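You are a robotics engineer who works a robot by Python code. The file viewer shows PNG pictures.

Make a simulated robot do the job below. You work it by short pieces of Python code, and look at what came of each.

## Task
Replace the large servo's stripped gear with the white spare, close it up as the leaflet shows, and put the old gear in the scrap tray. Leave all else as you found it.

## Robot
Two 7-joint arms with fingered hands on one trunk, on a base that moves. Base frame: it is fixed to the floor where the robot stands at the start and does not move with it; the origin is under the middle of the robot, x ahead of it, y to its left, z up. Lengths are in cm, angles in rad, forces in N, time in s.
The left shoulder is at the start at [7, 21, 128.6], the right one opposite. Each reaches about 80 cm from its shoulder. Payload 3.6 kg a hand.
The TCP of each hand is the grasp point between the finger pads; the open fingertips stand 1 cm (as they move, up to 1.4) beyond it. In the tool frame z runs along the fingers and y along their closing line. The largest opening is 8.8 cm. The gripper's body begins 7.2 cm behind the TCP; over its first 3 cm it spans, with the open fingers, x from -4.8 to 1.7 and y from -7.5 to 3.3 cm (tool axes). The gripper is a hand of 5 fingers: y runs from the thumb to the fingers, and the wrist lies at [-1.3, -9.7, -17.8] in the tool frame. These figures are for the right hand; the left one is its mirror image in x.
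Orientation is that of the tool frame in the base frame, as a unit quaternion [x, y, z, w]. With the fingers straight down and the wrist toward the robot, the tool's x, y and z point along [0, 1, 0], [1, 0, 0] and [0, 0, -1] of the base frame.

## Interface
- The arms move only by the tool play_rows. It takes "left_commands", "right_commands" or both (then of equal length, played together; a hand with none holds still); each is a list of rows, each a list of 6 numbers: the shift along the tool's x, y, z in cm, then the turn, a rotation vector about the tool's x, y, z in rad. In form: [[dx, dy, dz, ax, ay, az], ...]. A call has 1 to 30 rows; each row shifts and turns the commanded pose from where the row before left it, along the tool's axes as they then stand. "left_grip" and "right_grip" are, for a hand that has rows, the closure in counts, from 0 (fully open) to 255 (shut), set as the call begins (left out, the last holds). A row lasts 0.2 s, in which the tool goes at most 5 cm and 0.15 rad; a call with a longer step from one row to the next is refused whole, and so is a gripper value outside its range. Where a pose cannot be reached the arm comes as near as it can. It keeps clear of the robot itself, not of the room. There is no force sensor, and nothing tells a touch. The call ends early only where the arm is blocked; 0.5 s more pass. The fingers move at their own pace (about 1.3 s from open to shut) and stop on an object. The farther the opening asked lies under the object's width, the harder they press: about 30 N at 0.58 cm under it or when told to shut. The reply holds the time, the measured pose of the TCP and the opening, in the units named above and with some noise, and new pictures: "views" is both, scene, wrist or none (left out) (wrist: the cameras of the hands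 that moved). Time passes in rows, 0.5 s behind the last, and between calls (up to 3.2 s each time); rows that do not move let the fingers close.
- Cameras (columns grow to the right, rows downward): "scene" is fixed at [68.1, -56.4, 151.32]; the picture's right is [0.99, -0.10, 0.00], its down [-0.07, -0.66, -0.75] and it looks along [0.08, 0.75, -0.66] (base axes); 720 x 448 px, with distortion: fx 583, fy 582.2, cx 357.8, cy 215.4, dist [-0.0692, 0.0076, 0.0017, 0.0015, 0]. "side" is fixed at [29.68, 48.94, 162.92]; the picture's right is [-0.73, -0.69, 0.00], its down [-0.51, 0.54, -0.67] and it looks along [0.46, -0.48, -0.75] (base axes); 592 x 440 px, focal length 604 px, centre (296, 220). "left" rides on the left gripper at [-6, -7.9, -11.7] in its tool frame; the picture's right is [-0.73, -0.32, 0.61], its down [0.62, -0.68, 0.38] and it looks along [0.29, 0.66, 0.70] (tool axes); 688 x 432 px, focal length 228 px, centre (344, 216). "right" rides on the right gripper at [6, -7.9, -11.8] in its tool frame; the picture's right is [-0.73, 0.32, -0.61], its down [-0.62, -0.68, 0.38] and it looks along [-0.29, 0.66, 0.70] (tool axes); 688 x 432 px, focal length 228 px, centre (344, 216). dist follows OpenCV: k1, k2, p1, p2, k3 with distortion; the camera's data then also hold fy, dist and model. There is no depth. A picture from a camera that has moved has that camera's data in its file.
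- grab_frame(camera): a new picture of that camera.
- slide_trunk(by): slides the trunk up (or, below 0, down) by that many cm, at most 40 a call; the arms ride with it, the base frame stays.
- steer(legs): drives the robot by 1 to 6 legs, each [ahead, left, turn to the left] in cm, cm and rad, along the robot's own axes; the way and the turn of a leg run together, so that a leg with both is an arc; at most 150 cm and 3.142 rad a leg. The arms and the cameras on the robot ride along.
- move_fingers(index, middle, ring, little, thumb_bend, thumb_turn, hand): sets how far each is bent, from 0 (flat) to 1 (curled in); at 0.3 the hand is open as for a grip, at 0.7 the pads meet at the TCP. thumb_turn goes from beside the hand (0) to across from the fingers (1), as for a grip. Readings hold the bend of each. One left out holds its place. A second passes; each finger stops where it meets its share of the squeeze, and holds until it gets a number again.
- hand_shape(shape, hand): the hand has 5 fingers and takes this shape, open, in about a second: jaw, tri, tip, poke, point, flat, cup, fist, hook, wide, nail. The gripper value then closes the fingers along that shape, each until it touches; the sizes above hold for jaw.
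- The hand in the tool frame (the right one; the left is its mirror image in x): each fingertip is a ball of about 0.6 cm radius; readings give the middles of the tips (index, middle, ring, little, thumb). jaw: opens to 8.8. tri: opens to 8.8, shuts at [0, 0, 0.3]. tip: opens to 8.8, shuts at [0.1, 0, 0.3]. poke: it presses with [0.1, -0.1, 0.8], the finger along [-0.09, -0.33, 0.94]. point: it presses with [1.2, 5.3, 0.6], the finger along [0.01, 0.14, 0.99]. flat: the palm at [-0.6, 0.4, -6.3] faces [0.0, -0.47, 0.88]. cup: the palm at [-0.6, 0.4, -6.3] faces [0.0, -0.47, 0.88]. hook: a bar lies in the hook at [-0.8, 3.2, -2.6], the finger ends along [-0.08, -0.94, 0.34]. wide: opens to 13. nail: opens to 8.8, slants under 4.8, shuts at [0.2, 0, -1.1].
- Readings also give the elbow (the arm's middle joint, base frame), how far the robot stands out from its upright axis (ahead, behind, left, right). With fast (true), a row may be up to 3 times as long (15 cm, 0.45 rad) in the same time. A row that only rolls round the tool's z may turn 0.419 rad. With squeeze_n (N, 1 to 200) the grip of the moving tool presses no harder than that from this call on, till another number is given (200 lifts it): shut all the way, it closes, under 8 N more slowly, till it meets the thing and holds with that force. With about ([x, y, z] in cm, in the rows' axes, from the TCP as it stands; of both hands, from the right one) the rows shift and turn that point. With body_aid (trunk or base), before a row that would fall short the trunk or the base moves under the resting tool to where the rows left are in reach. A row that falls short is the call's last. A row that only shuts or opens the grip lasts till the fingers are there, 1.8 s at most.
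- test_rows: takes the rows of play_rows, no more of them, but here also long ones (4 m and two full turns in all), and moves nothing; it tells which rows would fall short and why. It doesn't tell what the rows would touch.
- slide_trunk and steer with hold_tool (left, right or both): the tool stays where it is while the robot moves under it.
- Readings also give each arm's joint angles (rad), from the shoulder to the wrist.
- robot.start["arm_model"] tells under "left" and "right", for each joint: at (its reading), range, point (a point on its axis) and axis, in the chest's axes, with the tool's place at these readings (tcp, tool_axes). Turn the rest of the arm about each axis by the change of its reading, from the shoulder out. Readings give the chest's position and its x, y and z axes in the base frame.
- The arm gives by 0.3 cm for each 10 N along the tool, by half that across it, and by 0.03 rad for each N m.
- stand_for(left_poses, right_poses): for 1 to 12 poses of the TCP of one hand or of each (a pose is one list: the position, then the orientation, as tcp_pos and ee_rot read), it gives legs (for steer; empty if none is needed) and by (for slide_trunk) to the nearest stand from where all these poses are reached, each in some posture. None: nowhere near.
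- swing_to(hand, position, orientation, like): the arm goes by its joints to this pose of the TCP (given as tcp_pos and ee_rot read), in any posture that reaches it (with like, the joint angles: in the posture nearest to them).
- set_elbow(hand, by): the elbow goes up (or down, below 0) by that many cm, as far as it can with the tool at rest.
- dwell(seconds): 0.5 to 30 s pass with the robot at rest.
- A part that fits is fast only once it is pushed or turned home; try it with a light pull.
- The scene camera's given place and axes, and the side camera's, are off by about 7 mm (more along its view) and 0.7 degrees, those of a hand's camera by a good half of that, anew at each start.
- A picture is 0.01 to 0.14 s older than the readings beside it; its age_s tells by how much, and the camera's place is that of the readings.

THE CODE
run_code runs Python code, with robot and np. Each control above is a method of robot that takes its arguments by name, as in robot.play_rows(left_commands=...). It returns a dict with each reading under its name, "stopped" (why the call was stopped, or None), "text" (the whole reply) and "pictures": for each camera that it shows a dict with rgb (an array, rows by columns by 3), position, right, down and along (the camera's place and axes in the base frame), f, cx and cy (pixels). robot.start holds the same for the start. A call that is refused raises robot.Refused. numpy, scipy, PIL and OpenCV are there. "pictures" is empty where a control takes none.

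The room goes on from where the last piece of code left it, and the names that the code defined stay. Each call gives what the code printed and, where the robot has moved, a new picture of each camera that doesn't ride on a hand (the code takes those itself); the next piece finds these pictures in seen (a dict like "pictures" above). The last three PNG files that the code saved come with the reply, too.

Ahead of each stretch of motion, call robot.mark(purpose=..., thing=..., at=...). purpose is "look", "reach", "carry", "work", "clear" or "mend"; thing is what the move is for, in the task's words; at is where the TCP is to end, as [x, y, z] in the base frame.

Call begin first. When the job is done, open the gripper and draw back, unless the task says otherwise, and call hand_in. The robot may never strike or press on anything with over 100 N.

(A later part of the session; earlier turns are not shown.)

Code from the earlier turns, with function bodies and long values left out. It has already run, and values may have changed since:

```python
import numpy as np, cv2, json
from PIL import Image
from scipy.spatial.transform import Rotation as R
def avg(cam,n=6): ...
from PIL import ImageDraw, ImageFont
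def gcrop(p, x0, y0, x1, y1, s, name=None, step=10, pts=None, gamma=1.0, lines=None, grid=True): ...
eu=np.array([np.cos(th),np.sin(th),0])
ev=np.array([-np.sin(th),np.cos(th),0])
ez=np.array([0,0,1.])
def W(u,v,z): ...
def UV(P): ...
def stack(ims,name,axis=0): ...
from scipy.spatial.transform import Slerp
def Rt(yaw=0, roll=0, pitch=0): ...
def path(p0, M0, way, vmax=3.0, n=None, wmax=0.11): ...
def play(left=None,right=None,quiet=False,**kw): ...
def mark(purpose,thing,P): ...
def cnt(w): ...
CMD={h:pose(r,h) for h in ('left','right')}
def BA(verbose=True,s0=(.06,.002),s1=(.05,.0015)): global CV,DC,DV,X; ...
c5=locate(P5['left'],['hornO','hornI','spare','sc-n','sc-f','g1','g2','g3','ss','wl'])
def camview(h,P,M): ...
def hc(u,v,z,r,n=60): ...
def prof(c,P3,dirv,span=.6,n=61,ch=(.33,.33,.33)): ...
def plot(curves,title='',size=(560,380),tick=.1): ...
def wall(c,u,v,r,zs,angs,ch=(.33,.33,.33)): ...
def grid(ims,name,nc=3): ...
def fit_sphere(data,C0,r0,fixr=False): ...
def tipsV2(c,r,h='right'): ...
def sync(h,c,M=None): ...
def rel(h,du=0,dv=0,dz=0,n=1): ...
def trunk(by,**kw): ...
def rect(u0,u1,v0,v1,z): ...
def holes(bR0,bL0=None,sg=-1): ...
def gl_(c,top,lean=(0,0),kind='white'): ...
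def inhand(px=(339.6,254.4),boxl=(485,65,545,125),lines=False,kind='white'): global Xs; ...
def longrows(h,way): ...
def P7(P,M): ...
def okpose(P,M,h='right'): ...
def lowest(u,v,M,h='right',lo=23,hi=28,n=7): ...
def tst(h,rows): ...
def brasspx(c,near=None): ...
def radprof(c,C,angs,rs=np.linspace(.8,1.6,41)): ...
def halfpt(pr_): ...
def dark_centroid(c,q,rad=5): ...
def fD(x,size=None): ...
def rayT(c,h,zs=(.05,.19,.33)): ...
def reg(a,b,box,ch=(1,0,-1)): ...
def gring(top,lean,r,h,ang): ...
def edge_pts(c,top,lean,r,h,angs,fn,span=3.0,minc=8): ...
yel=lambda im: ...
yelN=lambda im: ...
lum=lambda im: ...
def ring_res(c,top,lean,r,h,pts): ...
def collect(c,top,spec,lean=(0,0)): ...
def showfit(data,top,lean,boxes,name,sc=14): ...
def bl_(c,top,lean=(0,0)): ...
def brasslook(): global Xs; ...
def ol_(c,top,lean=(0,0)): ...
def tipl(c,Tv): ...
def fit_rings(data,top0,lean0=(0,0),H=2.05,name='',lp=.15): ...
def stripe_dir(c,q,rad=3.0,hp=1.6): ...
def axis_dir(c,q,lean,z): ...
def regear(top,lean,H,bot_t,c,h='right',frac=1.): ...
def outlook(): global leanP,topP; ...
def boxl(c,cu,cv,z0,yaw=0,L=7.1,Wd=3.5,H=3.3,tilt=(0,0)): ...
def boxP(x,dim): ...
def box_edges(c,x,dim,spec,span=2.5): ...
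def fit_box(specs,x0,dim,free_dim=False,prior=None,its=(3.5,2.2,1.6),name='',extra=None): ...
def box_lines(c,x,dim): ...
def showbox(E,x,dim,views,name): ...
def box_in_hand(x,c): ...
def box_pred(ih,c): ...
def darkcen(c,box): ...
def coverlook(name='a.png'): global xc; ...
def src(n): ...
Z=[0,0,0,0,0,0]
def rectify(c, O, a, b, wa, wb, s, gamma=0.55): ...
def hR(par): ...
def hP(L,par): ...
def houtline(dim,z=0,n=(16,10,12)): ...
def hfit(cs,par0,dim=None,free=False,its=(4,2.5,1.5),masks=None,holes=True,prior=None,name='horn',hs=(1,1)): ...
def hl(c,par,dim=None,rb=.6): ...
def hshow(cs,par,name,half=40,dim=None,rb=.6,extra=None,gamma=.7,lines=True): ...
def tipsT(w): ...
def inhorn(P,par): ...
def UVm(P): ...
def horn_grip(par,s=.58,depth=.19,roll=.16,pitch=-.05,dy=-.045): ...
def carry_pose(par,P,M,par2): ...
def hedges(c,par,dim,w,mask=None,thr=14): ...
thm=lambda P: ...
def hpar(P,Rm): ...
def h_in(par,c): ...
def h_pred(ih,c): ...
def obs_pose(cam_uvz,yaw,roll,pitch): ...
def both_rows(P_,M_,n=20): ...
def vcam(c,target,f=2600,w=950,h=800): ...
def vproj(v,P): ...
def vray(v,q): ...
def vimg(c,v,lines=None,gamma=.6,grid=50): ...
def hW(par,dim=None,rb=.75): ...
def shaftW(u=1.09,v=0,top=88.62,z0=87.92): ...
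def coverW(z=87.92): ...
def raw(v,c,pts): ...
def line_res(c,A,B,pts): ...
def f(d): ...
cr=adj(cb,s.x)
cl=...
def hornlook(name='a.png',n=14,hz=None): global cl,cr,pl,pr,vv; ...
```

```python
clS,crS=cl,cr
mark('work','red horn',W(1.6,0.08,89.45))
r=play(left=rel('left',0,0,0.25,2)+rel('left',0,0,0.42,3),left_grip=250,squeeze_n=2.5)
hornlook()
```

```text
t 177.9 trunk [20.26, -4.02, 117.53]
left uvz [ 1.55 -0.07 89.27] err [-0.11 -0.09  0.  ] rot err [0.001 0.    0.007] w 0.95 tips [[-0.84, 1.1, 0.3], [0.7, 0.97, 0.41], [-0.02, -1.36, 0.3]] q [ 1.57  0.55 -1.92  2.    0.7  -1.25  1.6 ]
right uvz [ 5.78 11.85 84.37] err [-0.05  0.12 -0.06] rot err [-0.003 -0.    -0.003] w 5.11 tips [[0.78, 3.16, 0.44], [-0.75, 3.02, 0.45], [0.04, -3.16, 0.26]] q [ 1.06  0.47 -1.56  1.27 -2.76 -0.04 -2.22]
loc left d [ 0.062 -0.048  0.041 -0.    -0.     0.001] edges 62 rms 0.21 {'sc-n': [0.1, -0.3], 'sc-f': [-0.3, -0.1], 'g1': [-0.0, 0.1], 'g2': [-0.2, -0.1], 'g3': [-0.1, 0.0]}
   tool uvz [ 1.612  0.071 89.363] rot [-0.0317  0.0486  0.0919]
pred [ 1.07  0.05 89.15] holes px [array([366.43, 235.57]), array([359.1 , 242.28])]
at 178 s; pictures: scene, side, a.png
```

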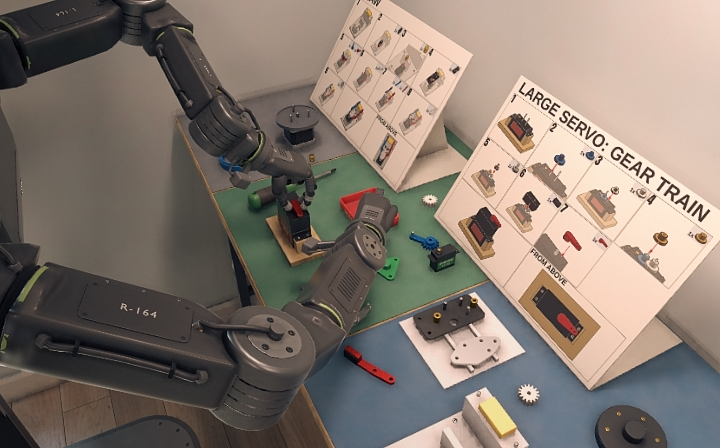

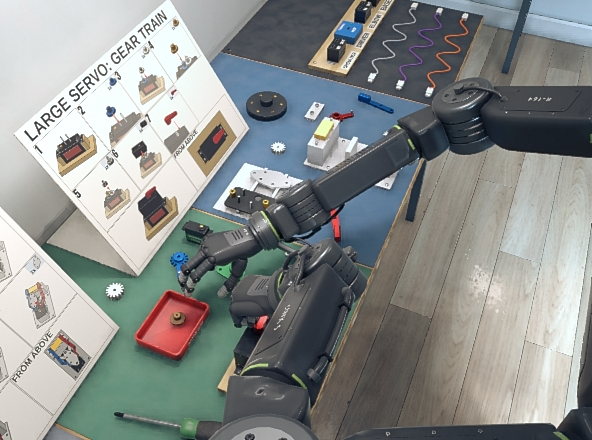

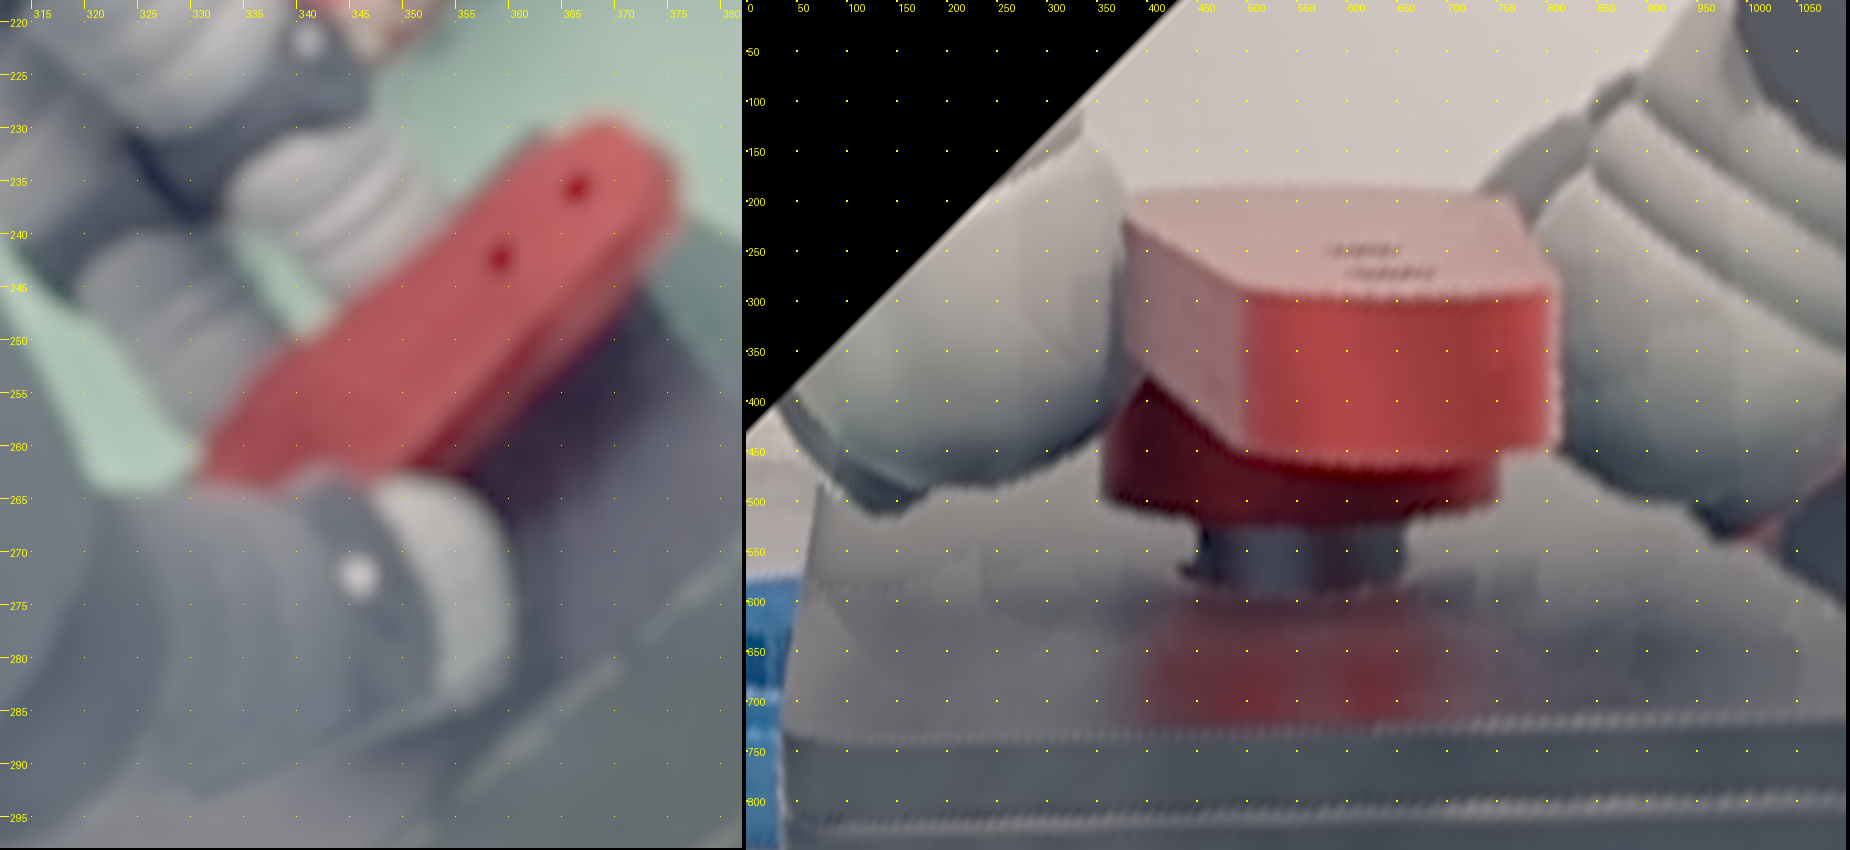

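```python
clT,crT=cl,cr
r=play(left=rel('left',0,0,0.35,2))
hornlook()
```

```text
t 178.7 trunk [20.25, -4.01, 117.53]
left uvz [ 1.64  0.14 89.68] err [-0.03  0.11  0.06] rot err [0.001 0.    0.007] w 0.86 tips [[-0.84, 1.1, 0.3], [0.7, 0.97, 0.41], [-0.02, -1.36, 0.3]] q [ 1.58  0.55 -1.92  2.    0.71 -1.25  1.6 ]
right uvz [ 5.76 11.84 84.37] err [-0.07  0.12 -0.06] rot err [-0.003 -0.    -0.003] w 5.11 tips [[0.78, 3.16, 0.44], [-0.75, 3.02, 0.45], [0.04, -3.16, 0.26]] q [ 1.06  0.47 -1.56  1.27 -2.76 -0.04 -2.22]
loc left d [ 0.041  0.084  0.115 -0.    -0.001 -0.001] edges 63 rms 0.41 {'sc-n': [-0.1, -0.1], 'sc-f': [0.0, -0.2], 'g1': [0.1, -0.0], 'g2': [-0.2, 0.1], 'g3': [-0.0, -0.0]}
   tool uvz [ 1.62   0.163 89.661] rot [-0.03    0.0499  0.0912]
pred [ 1.07  0.14 89.45] holes px [array([368.98, 237.23]), array([361.81, 243.98])]
at 179 s; pictures: scene, side, a.png
```

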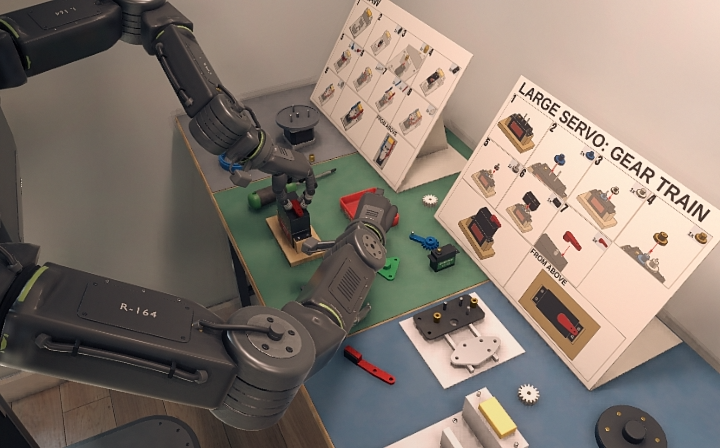

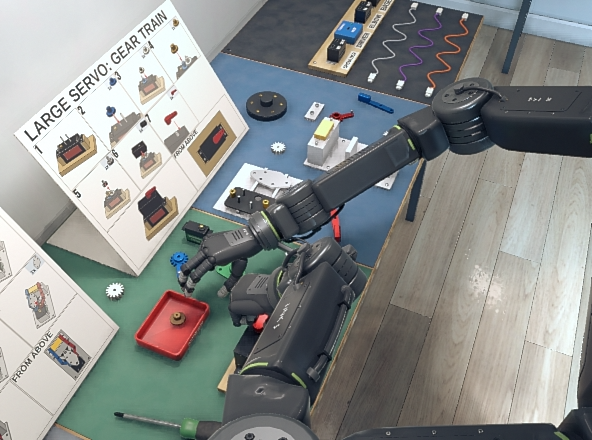

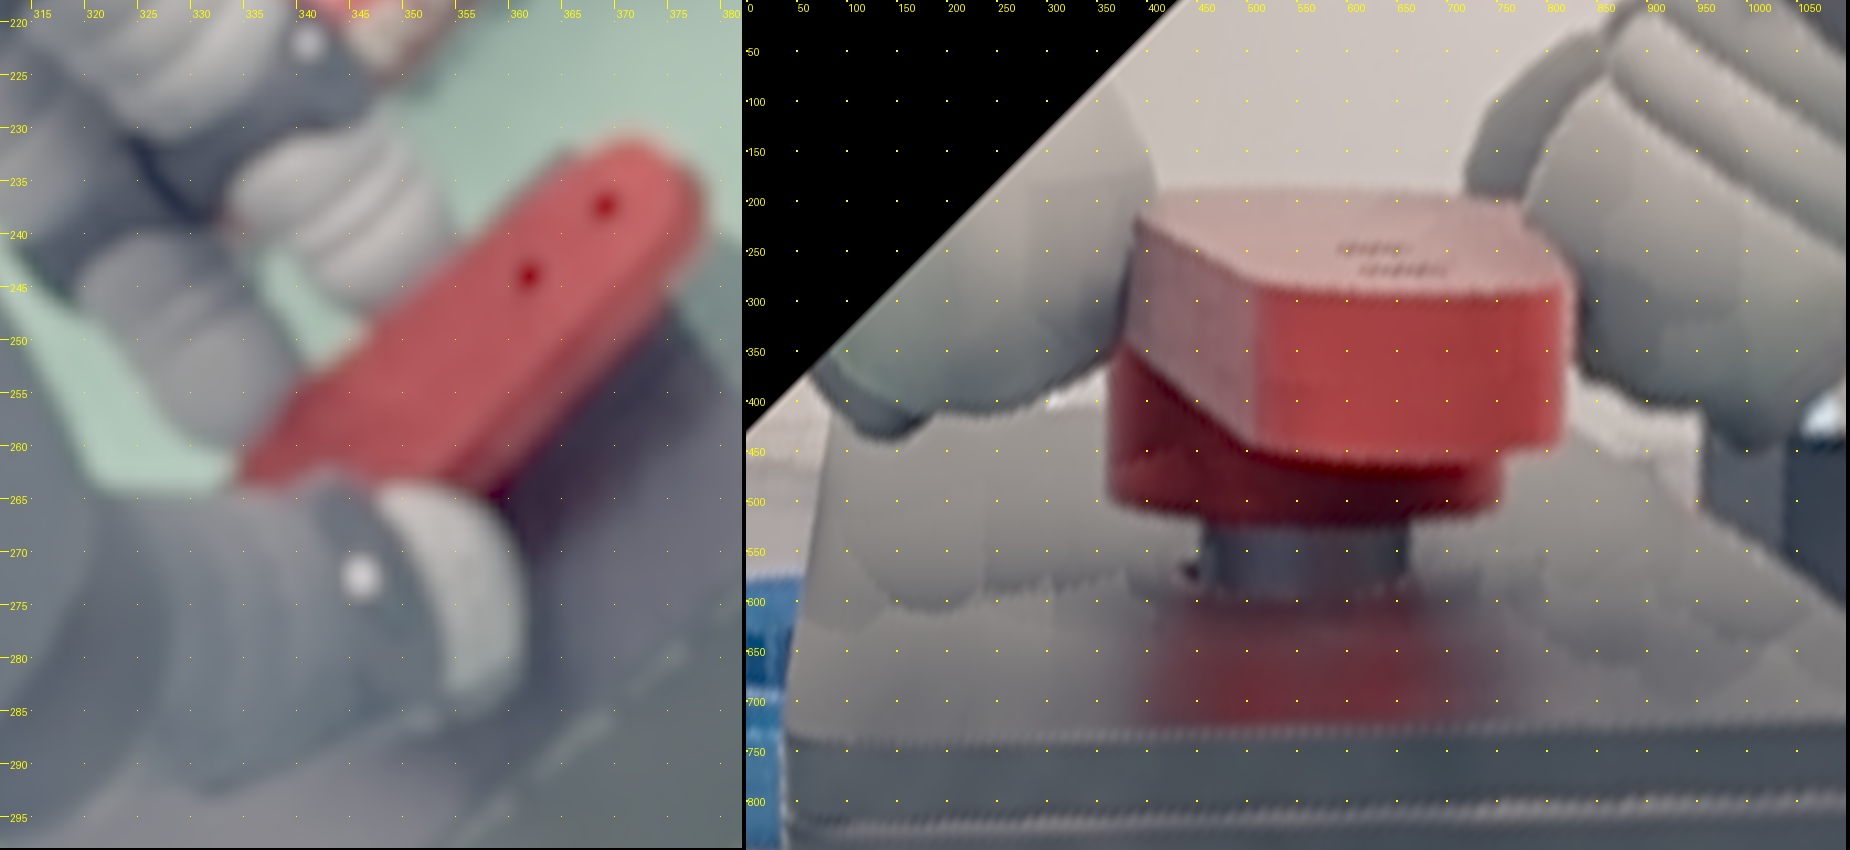

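```python
p,M=CMD['left']
mark('clear','red horn',p+2.6*ez)
r=play(left=[Z]*2+rel('left',0,0,2.6,3),left_grip=cnt(5.0))
hornlook()
ims=[]
for c,z in ((cl,89.15),(c5,89.15)):
    I=rectify(c,W(-.5,2,z),eu,-ev,5.5,4,160,gamma=.5); D=ImageDraw.Draw(I)
    for u in (1.09,3.31,4.01): D.line([((u+.5)*160,290),((u+.5)*160,350)],fill=(0,255,255))
    D.line([(0,320),(880,320)],fill=(0,255,255))
    ims.append(I)
stack(ims,'b.png',1)
```

```text
t 181.5 trunk [20.3, -4.1, 117.1]
left uvz [ 1.56 -0.1  92.36] err [-0.11 -0.13  0.14] rot err [0.001 0.    0.007] w 5.09 tips [[-0.79, 3.13, 0.19], [0.63, 2.99, 0.29], [-0.02, -3.21, 0.31]] q [ 1.69  0.54 -1.94  2.04  0.81 -1.25  1.61]
right uvz [ 5.77 11.83 84.38] err [-0.06  0.1  -0.05] rot err [-0.003 -0.    -0.003] w 5.11 tips [[0.78, 3.16, 0.44], [-0.75, 3.02, 0.45], [0.04, -3.16, 0.26]] q [ 1.07  0.48 -1.56  1.28 -2.75 -0.04 -2.22]
loc left d [0.037 0.113 0.102 0.001 0.    0.001] edges 66 rms 0.36 {'sc-n': [0.1, -0.3], 'sc-f': [-0.1, -0.1], 'g1': [-0.1, 0.0], 'g2': [-0.2, -0.0], 'g3': [-0.1, -0.0]}
   tool uvz [ 1.684  0.072 92.339] rot [-0.0312  0.0496  0.0918]
pred [ 1.14  0.05 92.13] holes px [None, None]
at 181 s; pictures: scene, side, a.png, b.png
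```

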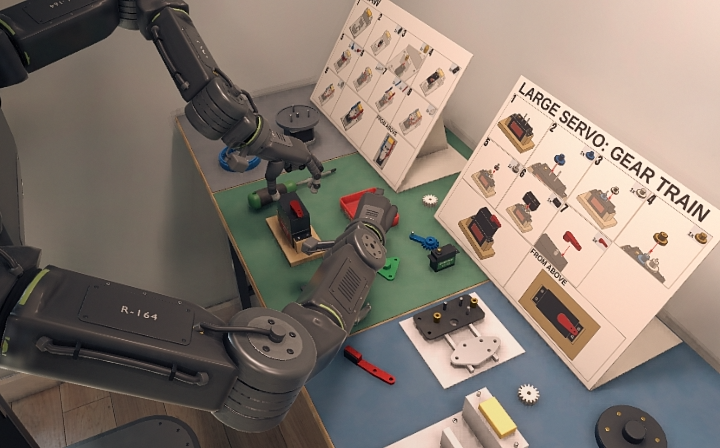

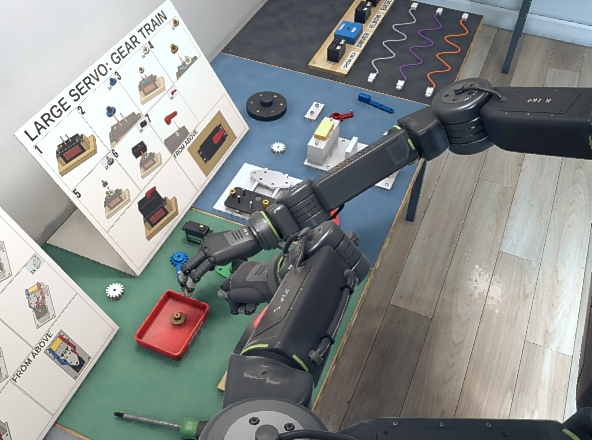

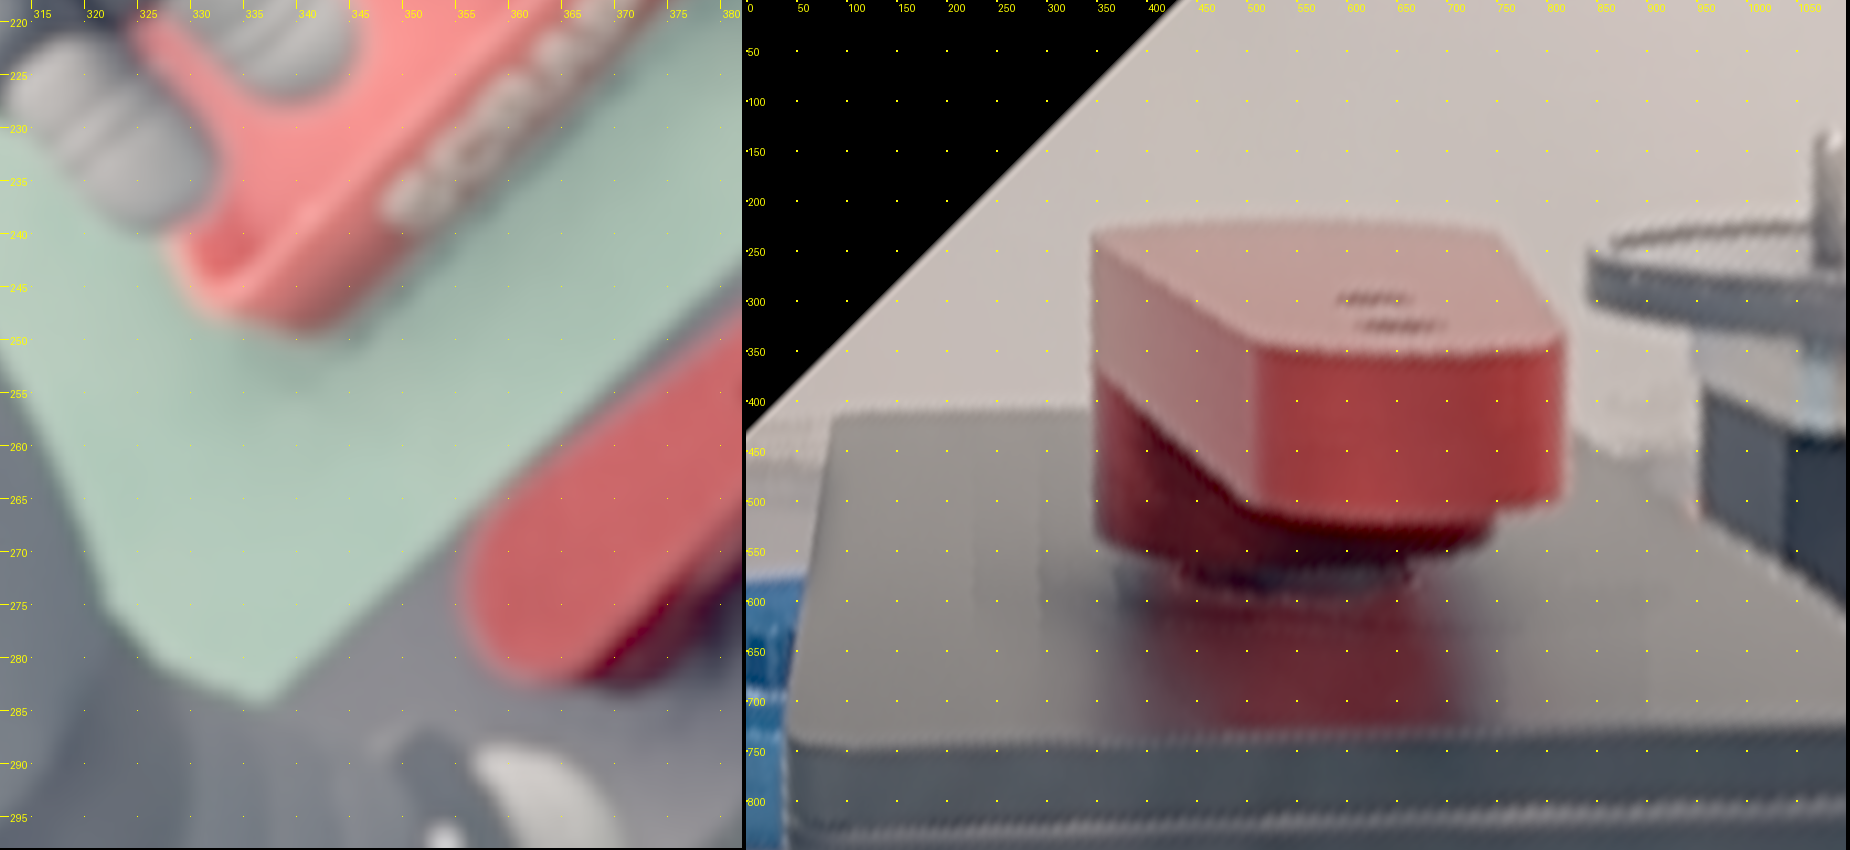

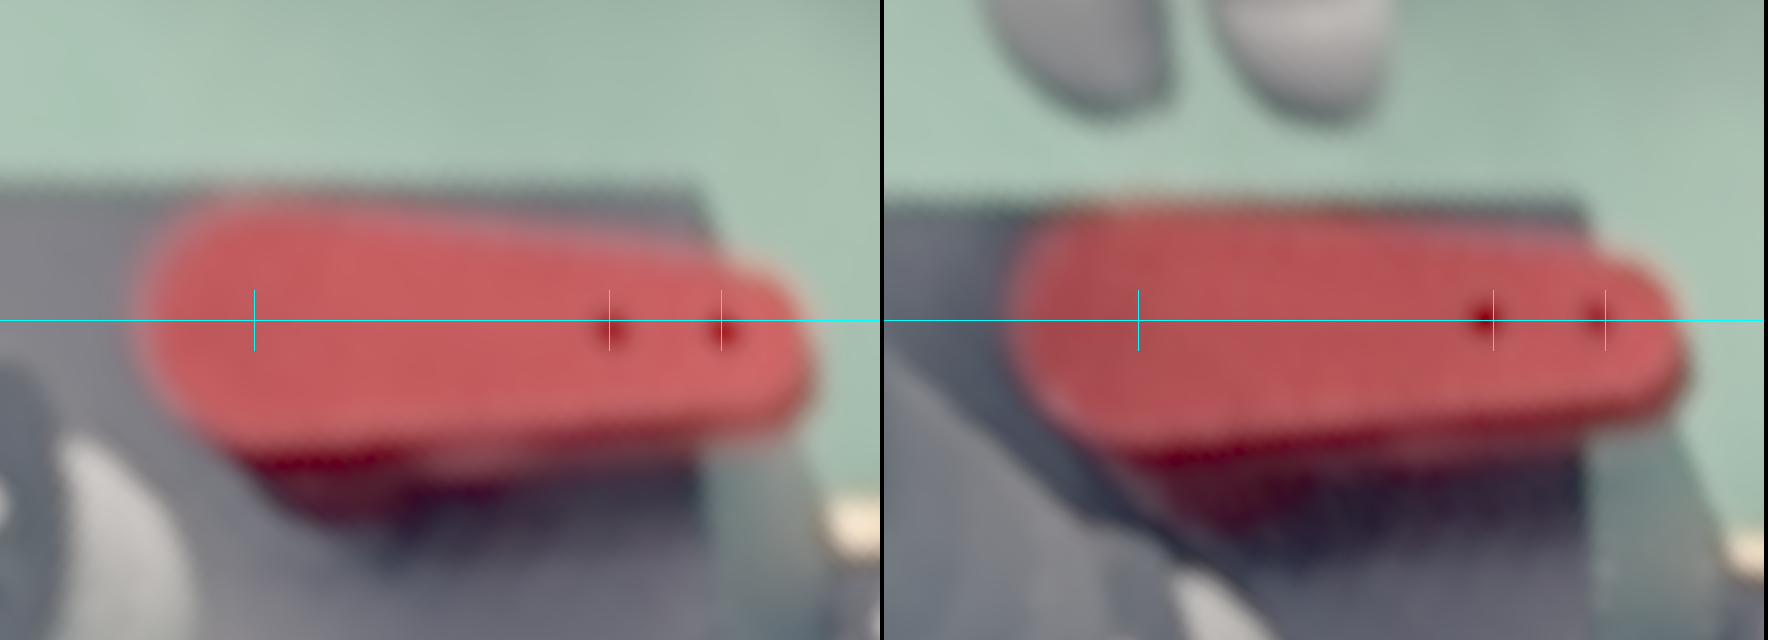

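```python
pL,ML=CMD['left']; pR,MR=CMD['right']
eL=W(-11,-11,101); eR=W(19,-3,100)
MLe=Rt(-.35,0,0); MRe=Rt(.55,.05,-.35)
rl=path(pL,ML,[(W(-1.5,-2.5,96.5),Slerp([0,1],R.from_matrix([ML,MLe]))(.3).as_matrix()),(eL,MLe)],n=11)
rr=path(pR,MR,[(W(7.6,10.8,90.5),Slerp([0,1],R.from_matrix([MR,MRe]))(.2).as_matrix()),(eR,MRe)],n=11)
t=robot.test_rows(left_commands=rl,right_commands=rr)['text']; print(t[:500])
if t.startswith('every'):
    mark('clear','large servo',eL)
    r=play(left=rl,right=rr,left_grip=0,right_grip=0)
    ps=avg('scene',8); pd=avg('side',8)
    print({k:UV(np.array(r[k])).round(1) for k in ('left_elbow','right_elbow')})
    stack([Image.fromarray(CV['scene0']['rgb']).resize((960,597)),Image.fromarray(ps['rgb']).resize((960,597))],'a.png',1)
    stack([Image.fromarray(CV['side0']['rgb']).resize((950,706)),Image.fromarray(pd['rgb']).resize((950,706))],'b.png',1)
    pl=avg('left',8); pr=avg('right',8)
    stack([gcrop(pl,0,0,688,432,1.4,grid=False),gcrop(pr,0,0,688,432,1.4,grid=False)],'c.png',1)
```

```text
every row is in reach
left fingertips at the last pose, as now bent (base frame): [[53.6, 26.2, 100.9], [53.6, 27.7, 100.9], [50.0, 29.1, 105.8], [49.9, 30.1, 106.4], [47.3, 27.0, 100.9]]
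right fingertips at the last pose, as now bent (base frame): [[69.8, 4.2, 100.7], [70.9, 3.3, 100.6], [68.8, -1.8, 104.1], [69.4, -2.6, 104.4], [66.5, -0.9, 98.7]]
t 184.4 trunk [20.11, -4.2, 117.64]
left uvz [-11.22 -10.89 101.03] err [-0.22  0.11  0.03] rot err [ 0.004 -0.001 -0.   ] w 8.05 tips [[-0.75, 4.99, 0.24], [0.65, 4.85, 0.41], [0.0, -4.99, 0.12]] q [ 1.95  1.28 -1.92  2.52  1.12 -1.1   1.  ]
right uvz [ 19.15  -3.01 100.01] err [ 0.15 -0.01  0.01] rot err [-0.003  0.    -0.003] w 8.3 tips [[0.78, 4.94, 0.21], [-0.64, 4.94, 0.25], [0.04, -4.93, 0.09]] q [ 1.3   1.12 -1.43  2.35 -2.48  0.83 -2.15]
{'left_elbow': array([-41.9, -32.9, 120.7]), 'right_elbow': array([ 55.1, -27.9, 113.6])}
at 201 s; pictures: scene, side, a.png, b.png, c.png
```

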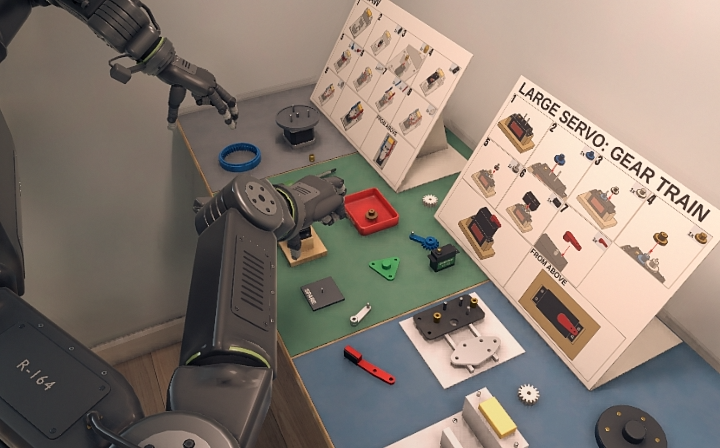

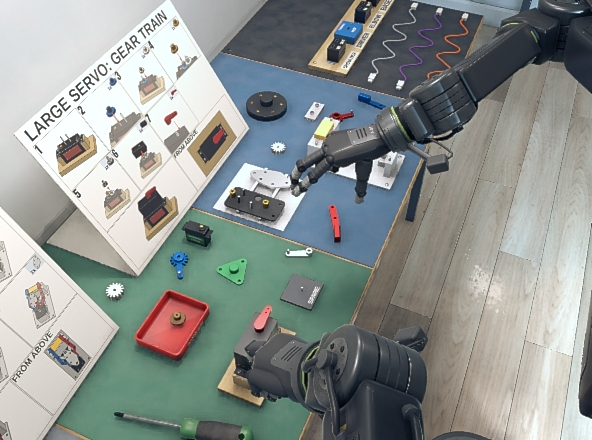

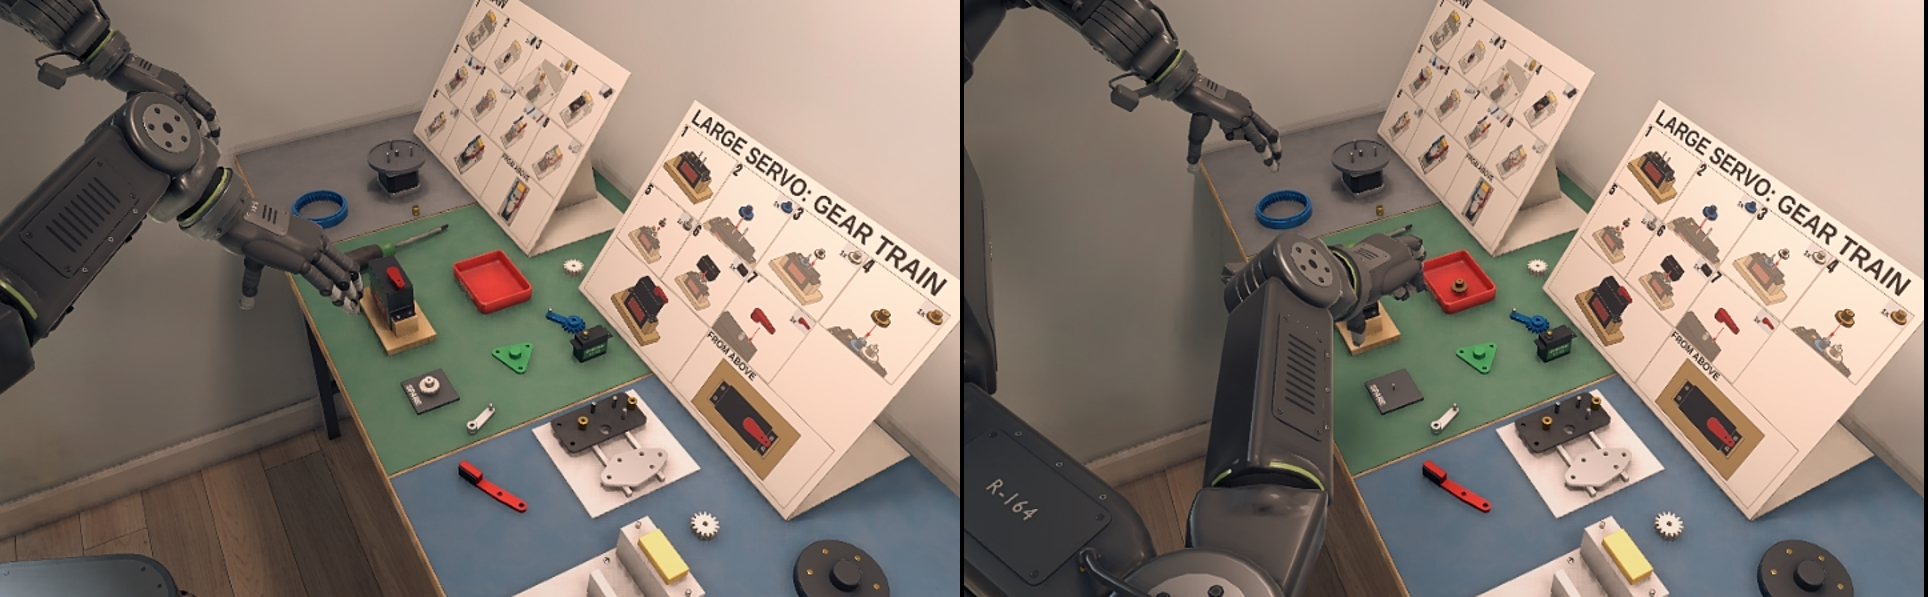

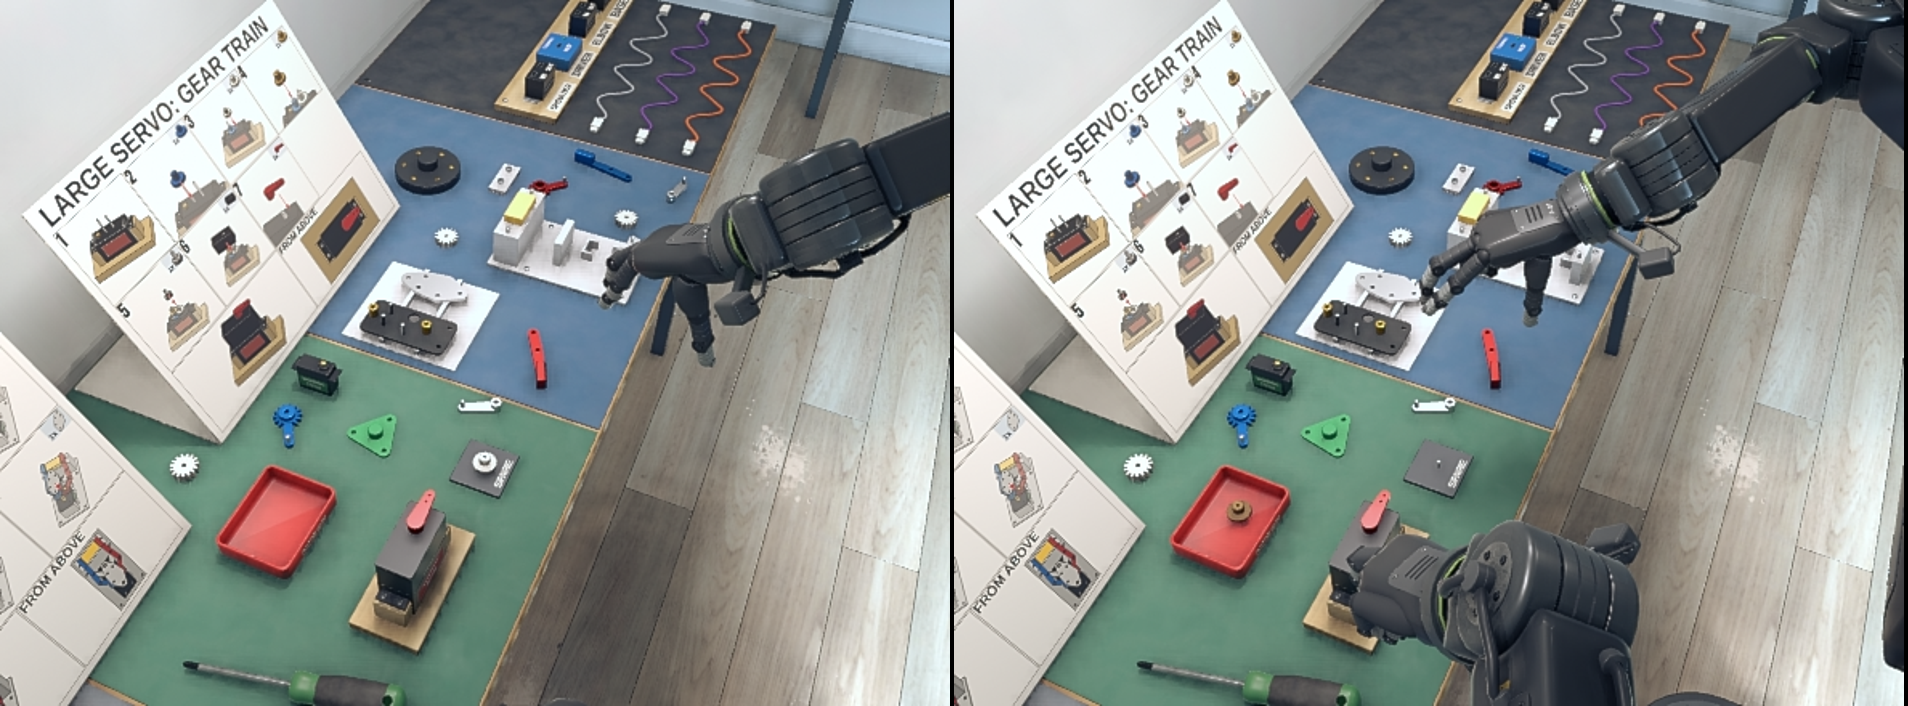

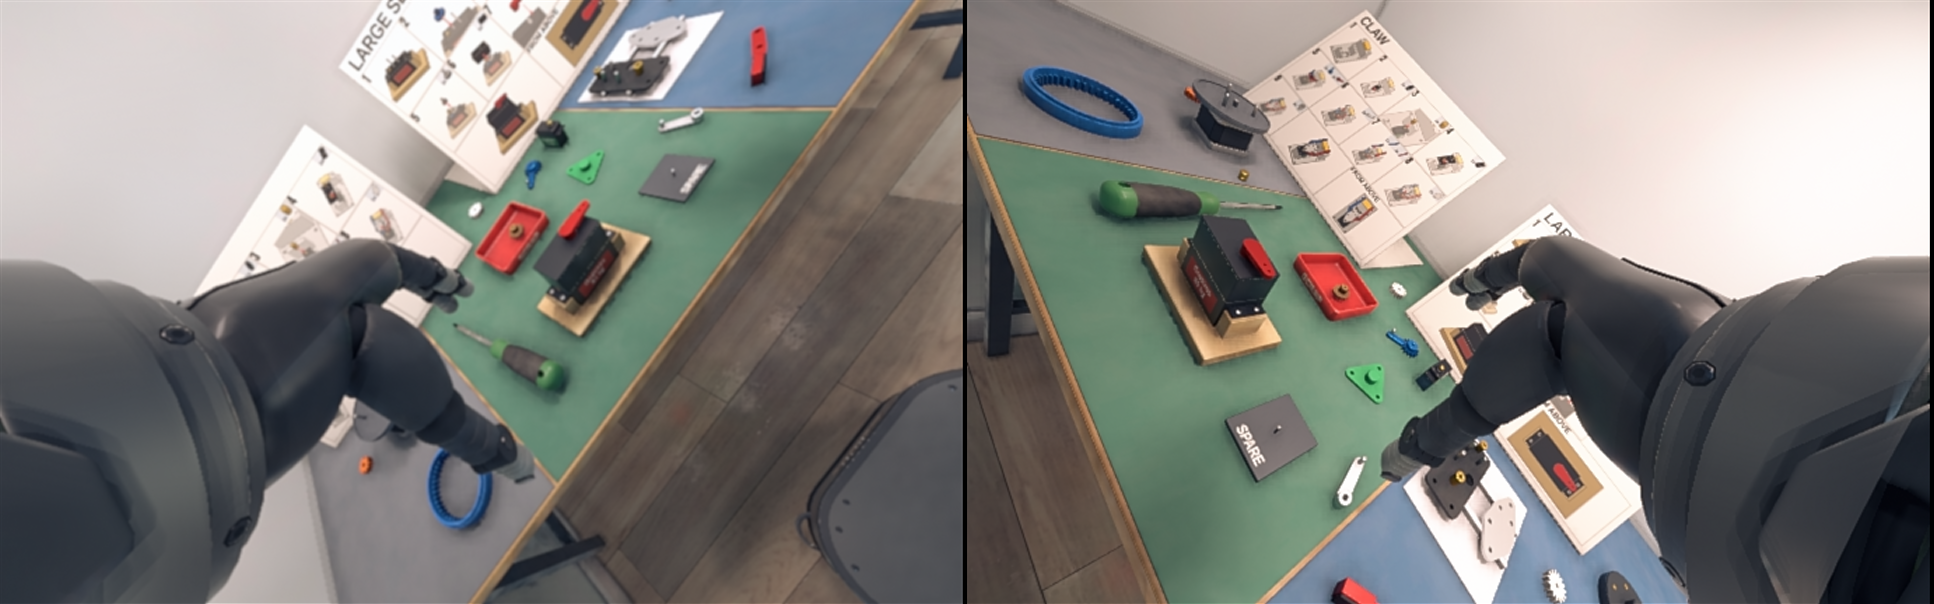

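Request:
hand_in()

```text
Handed in.
```

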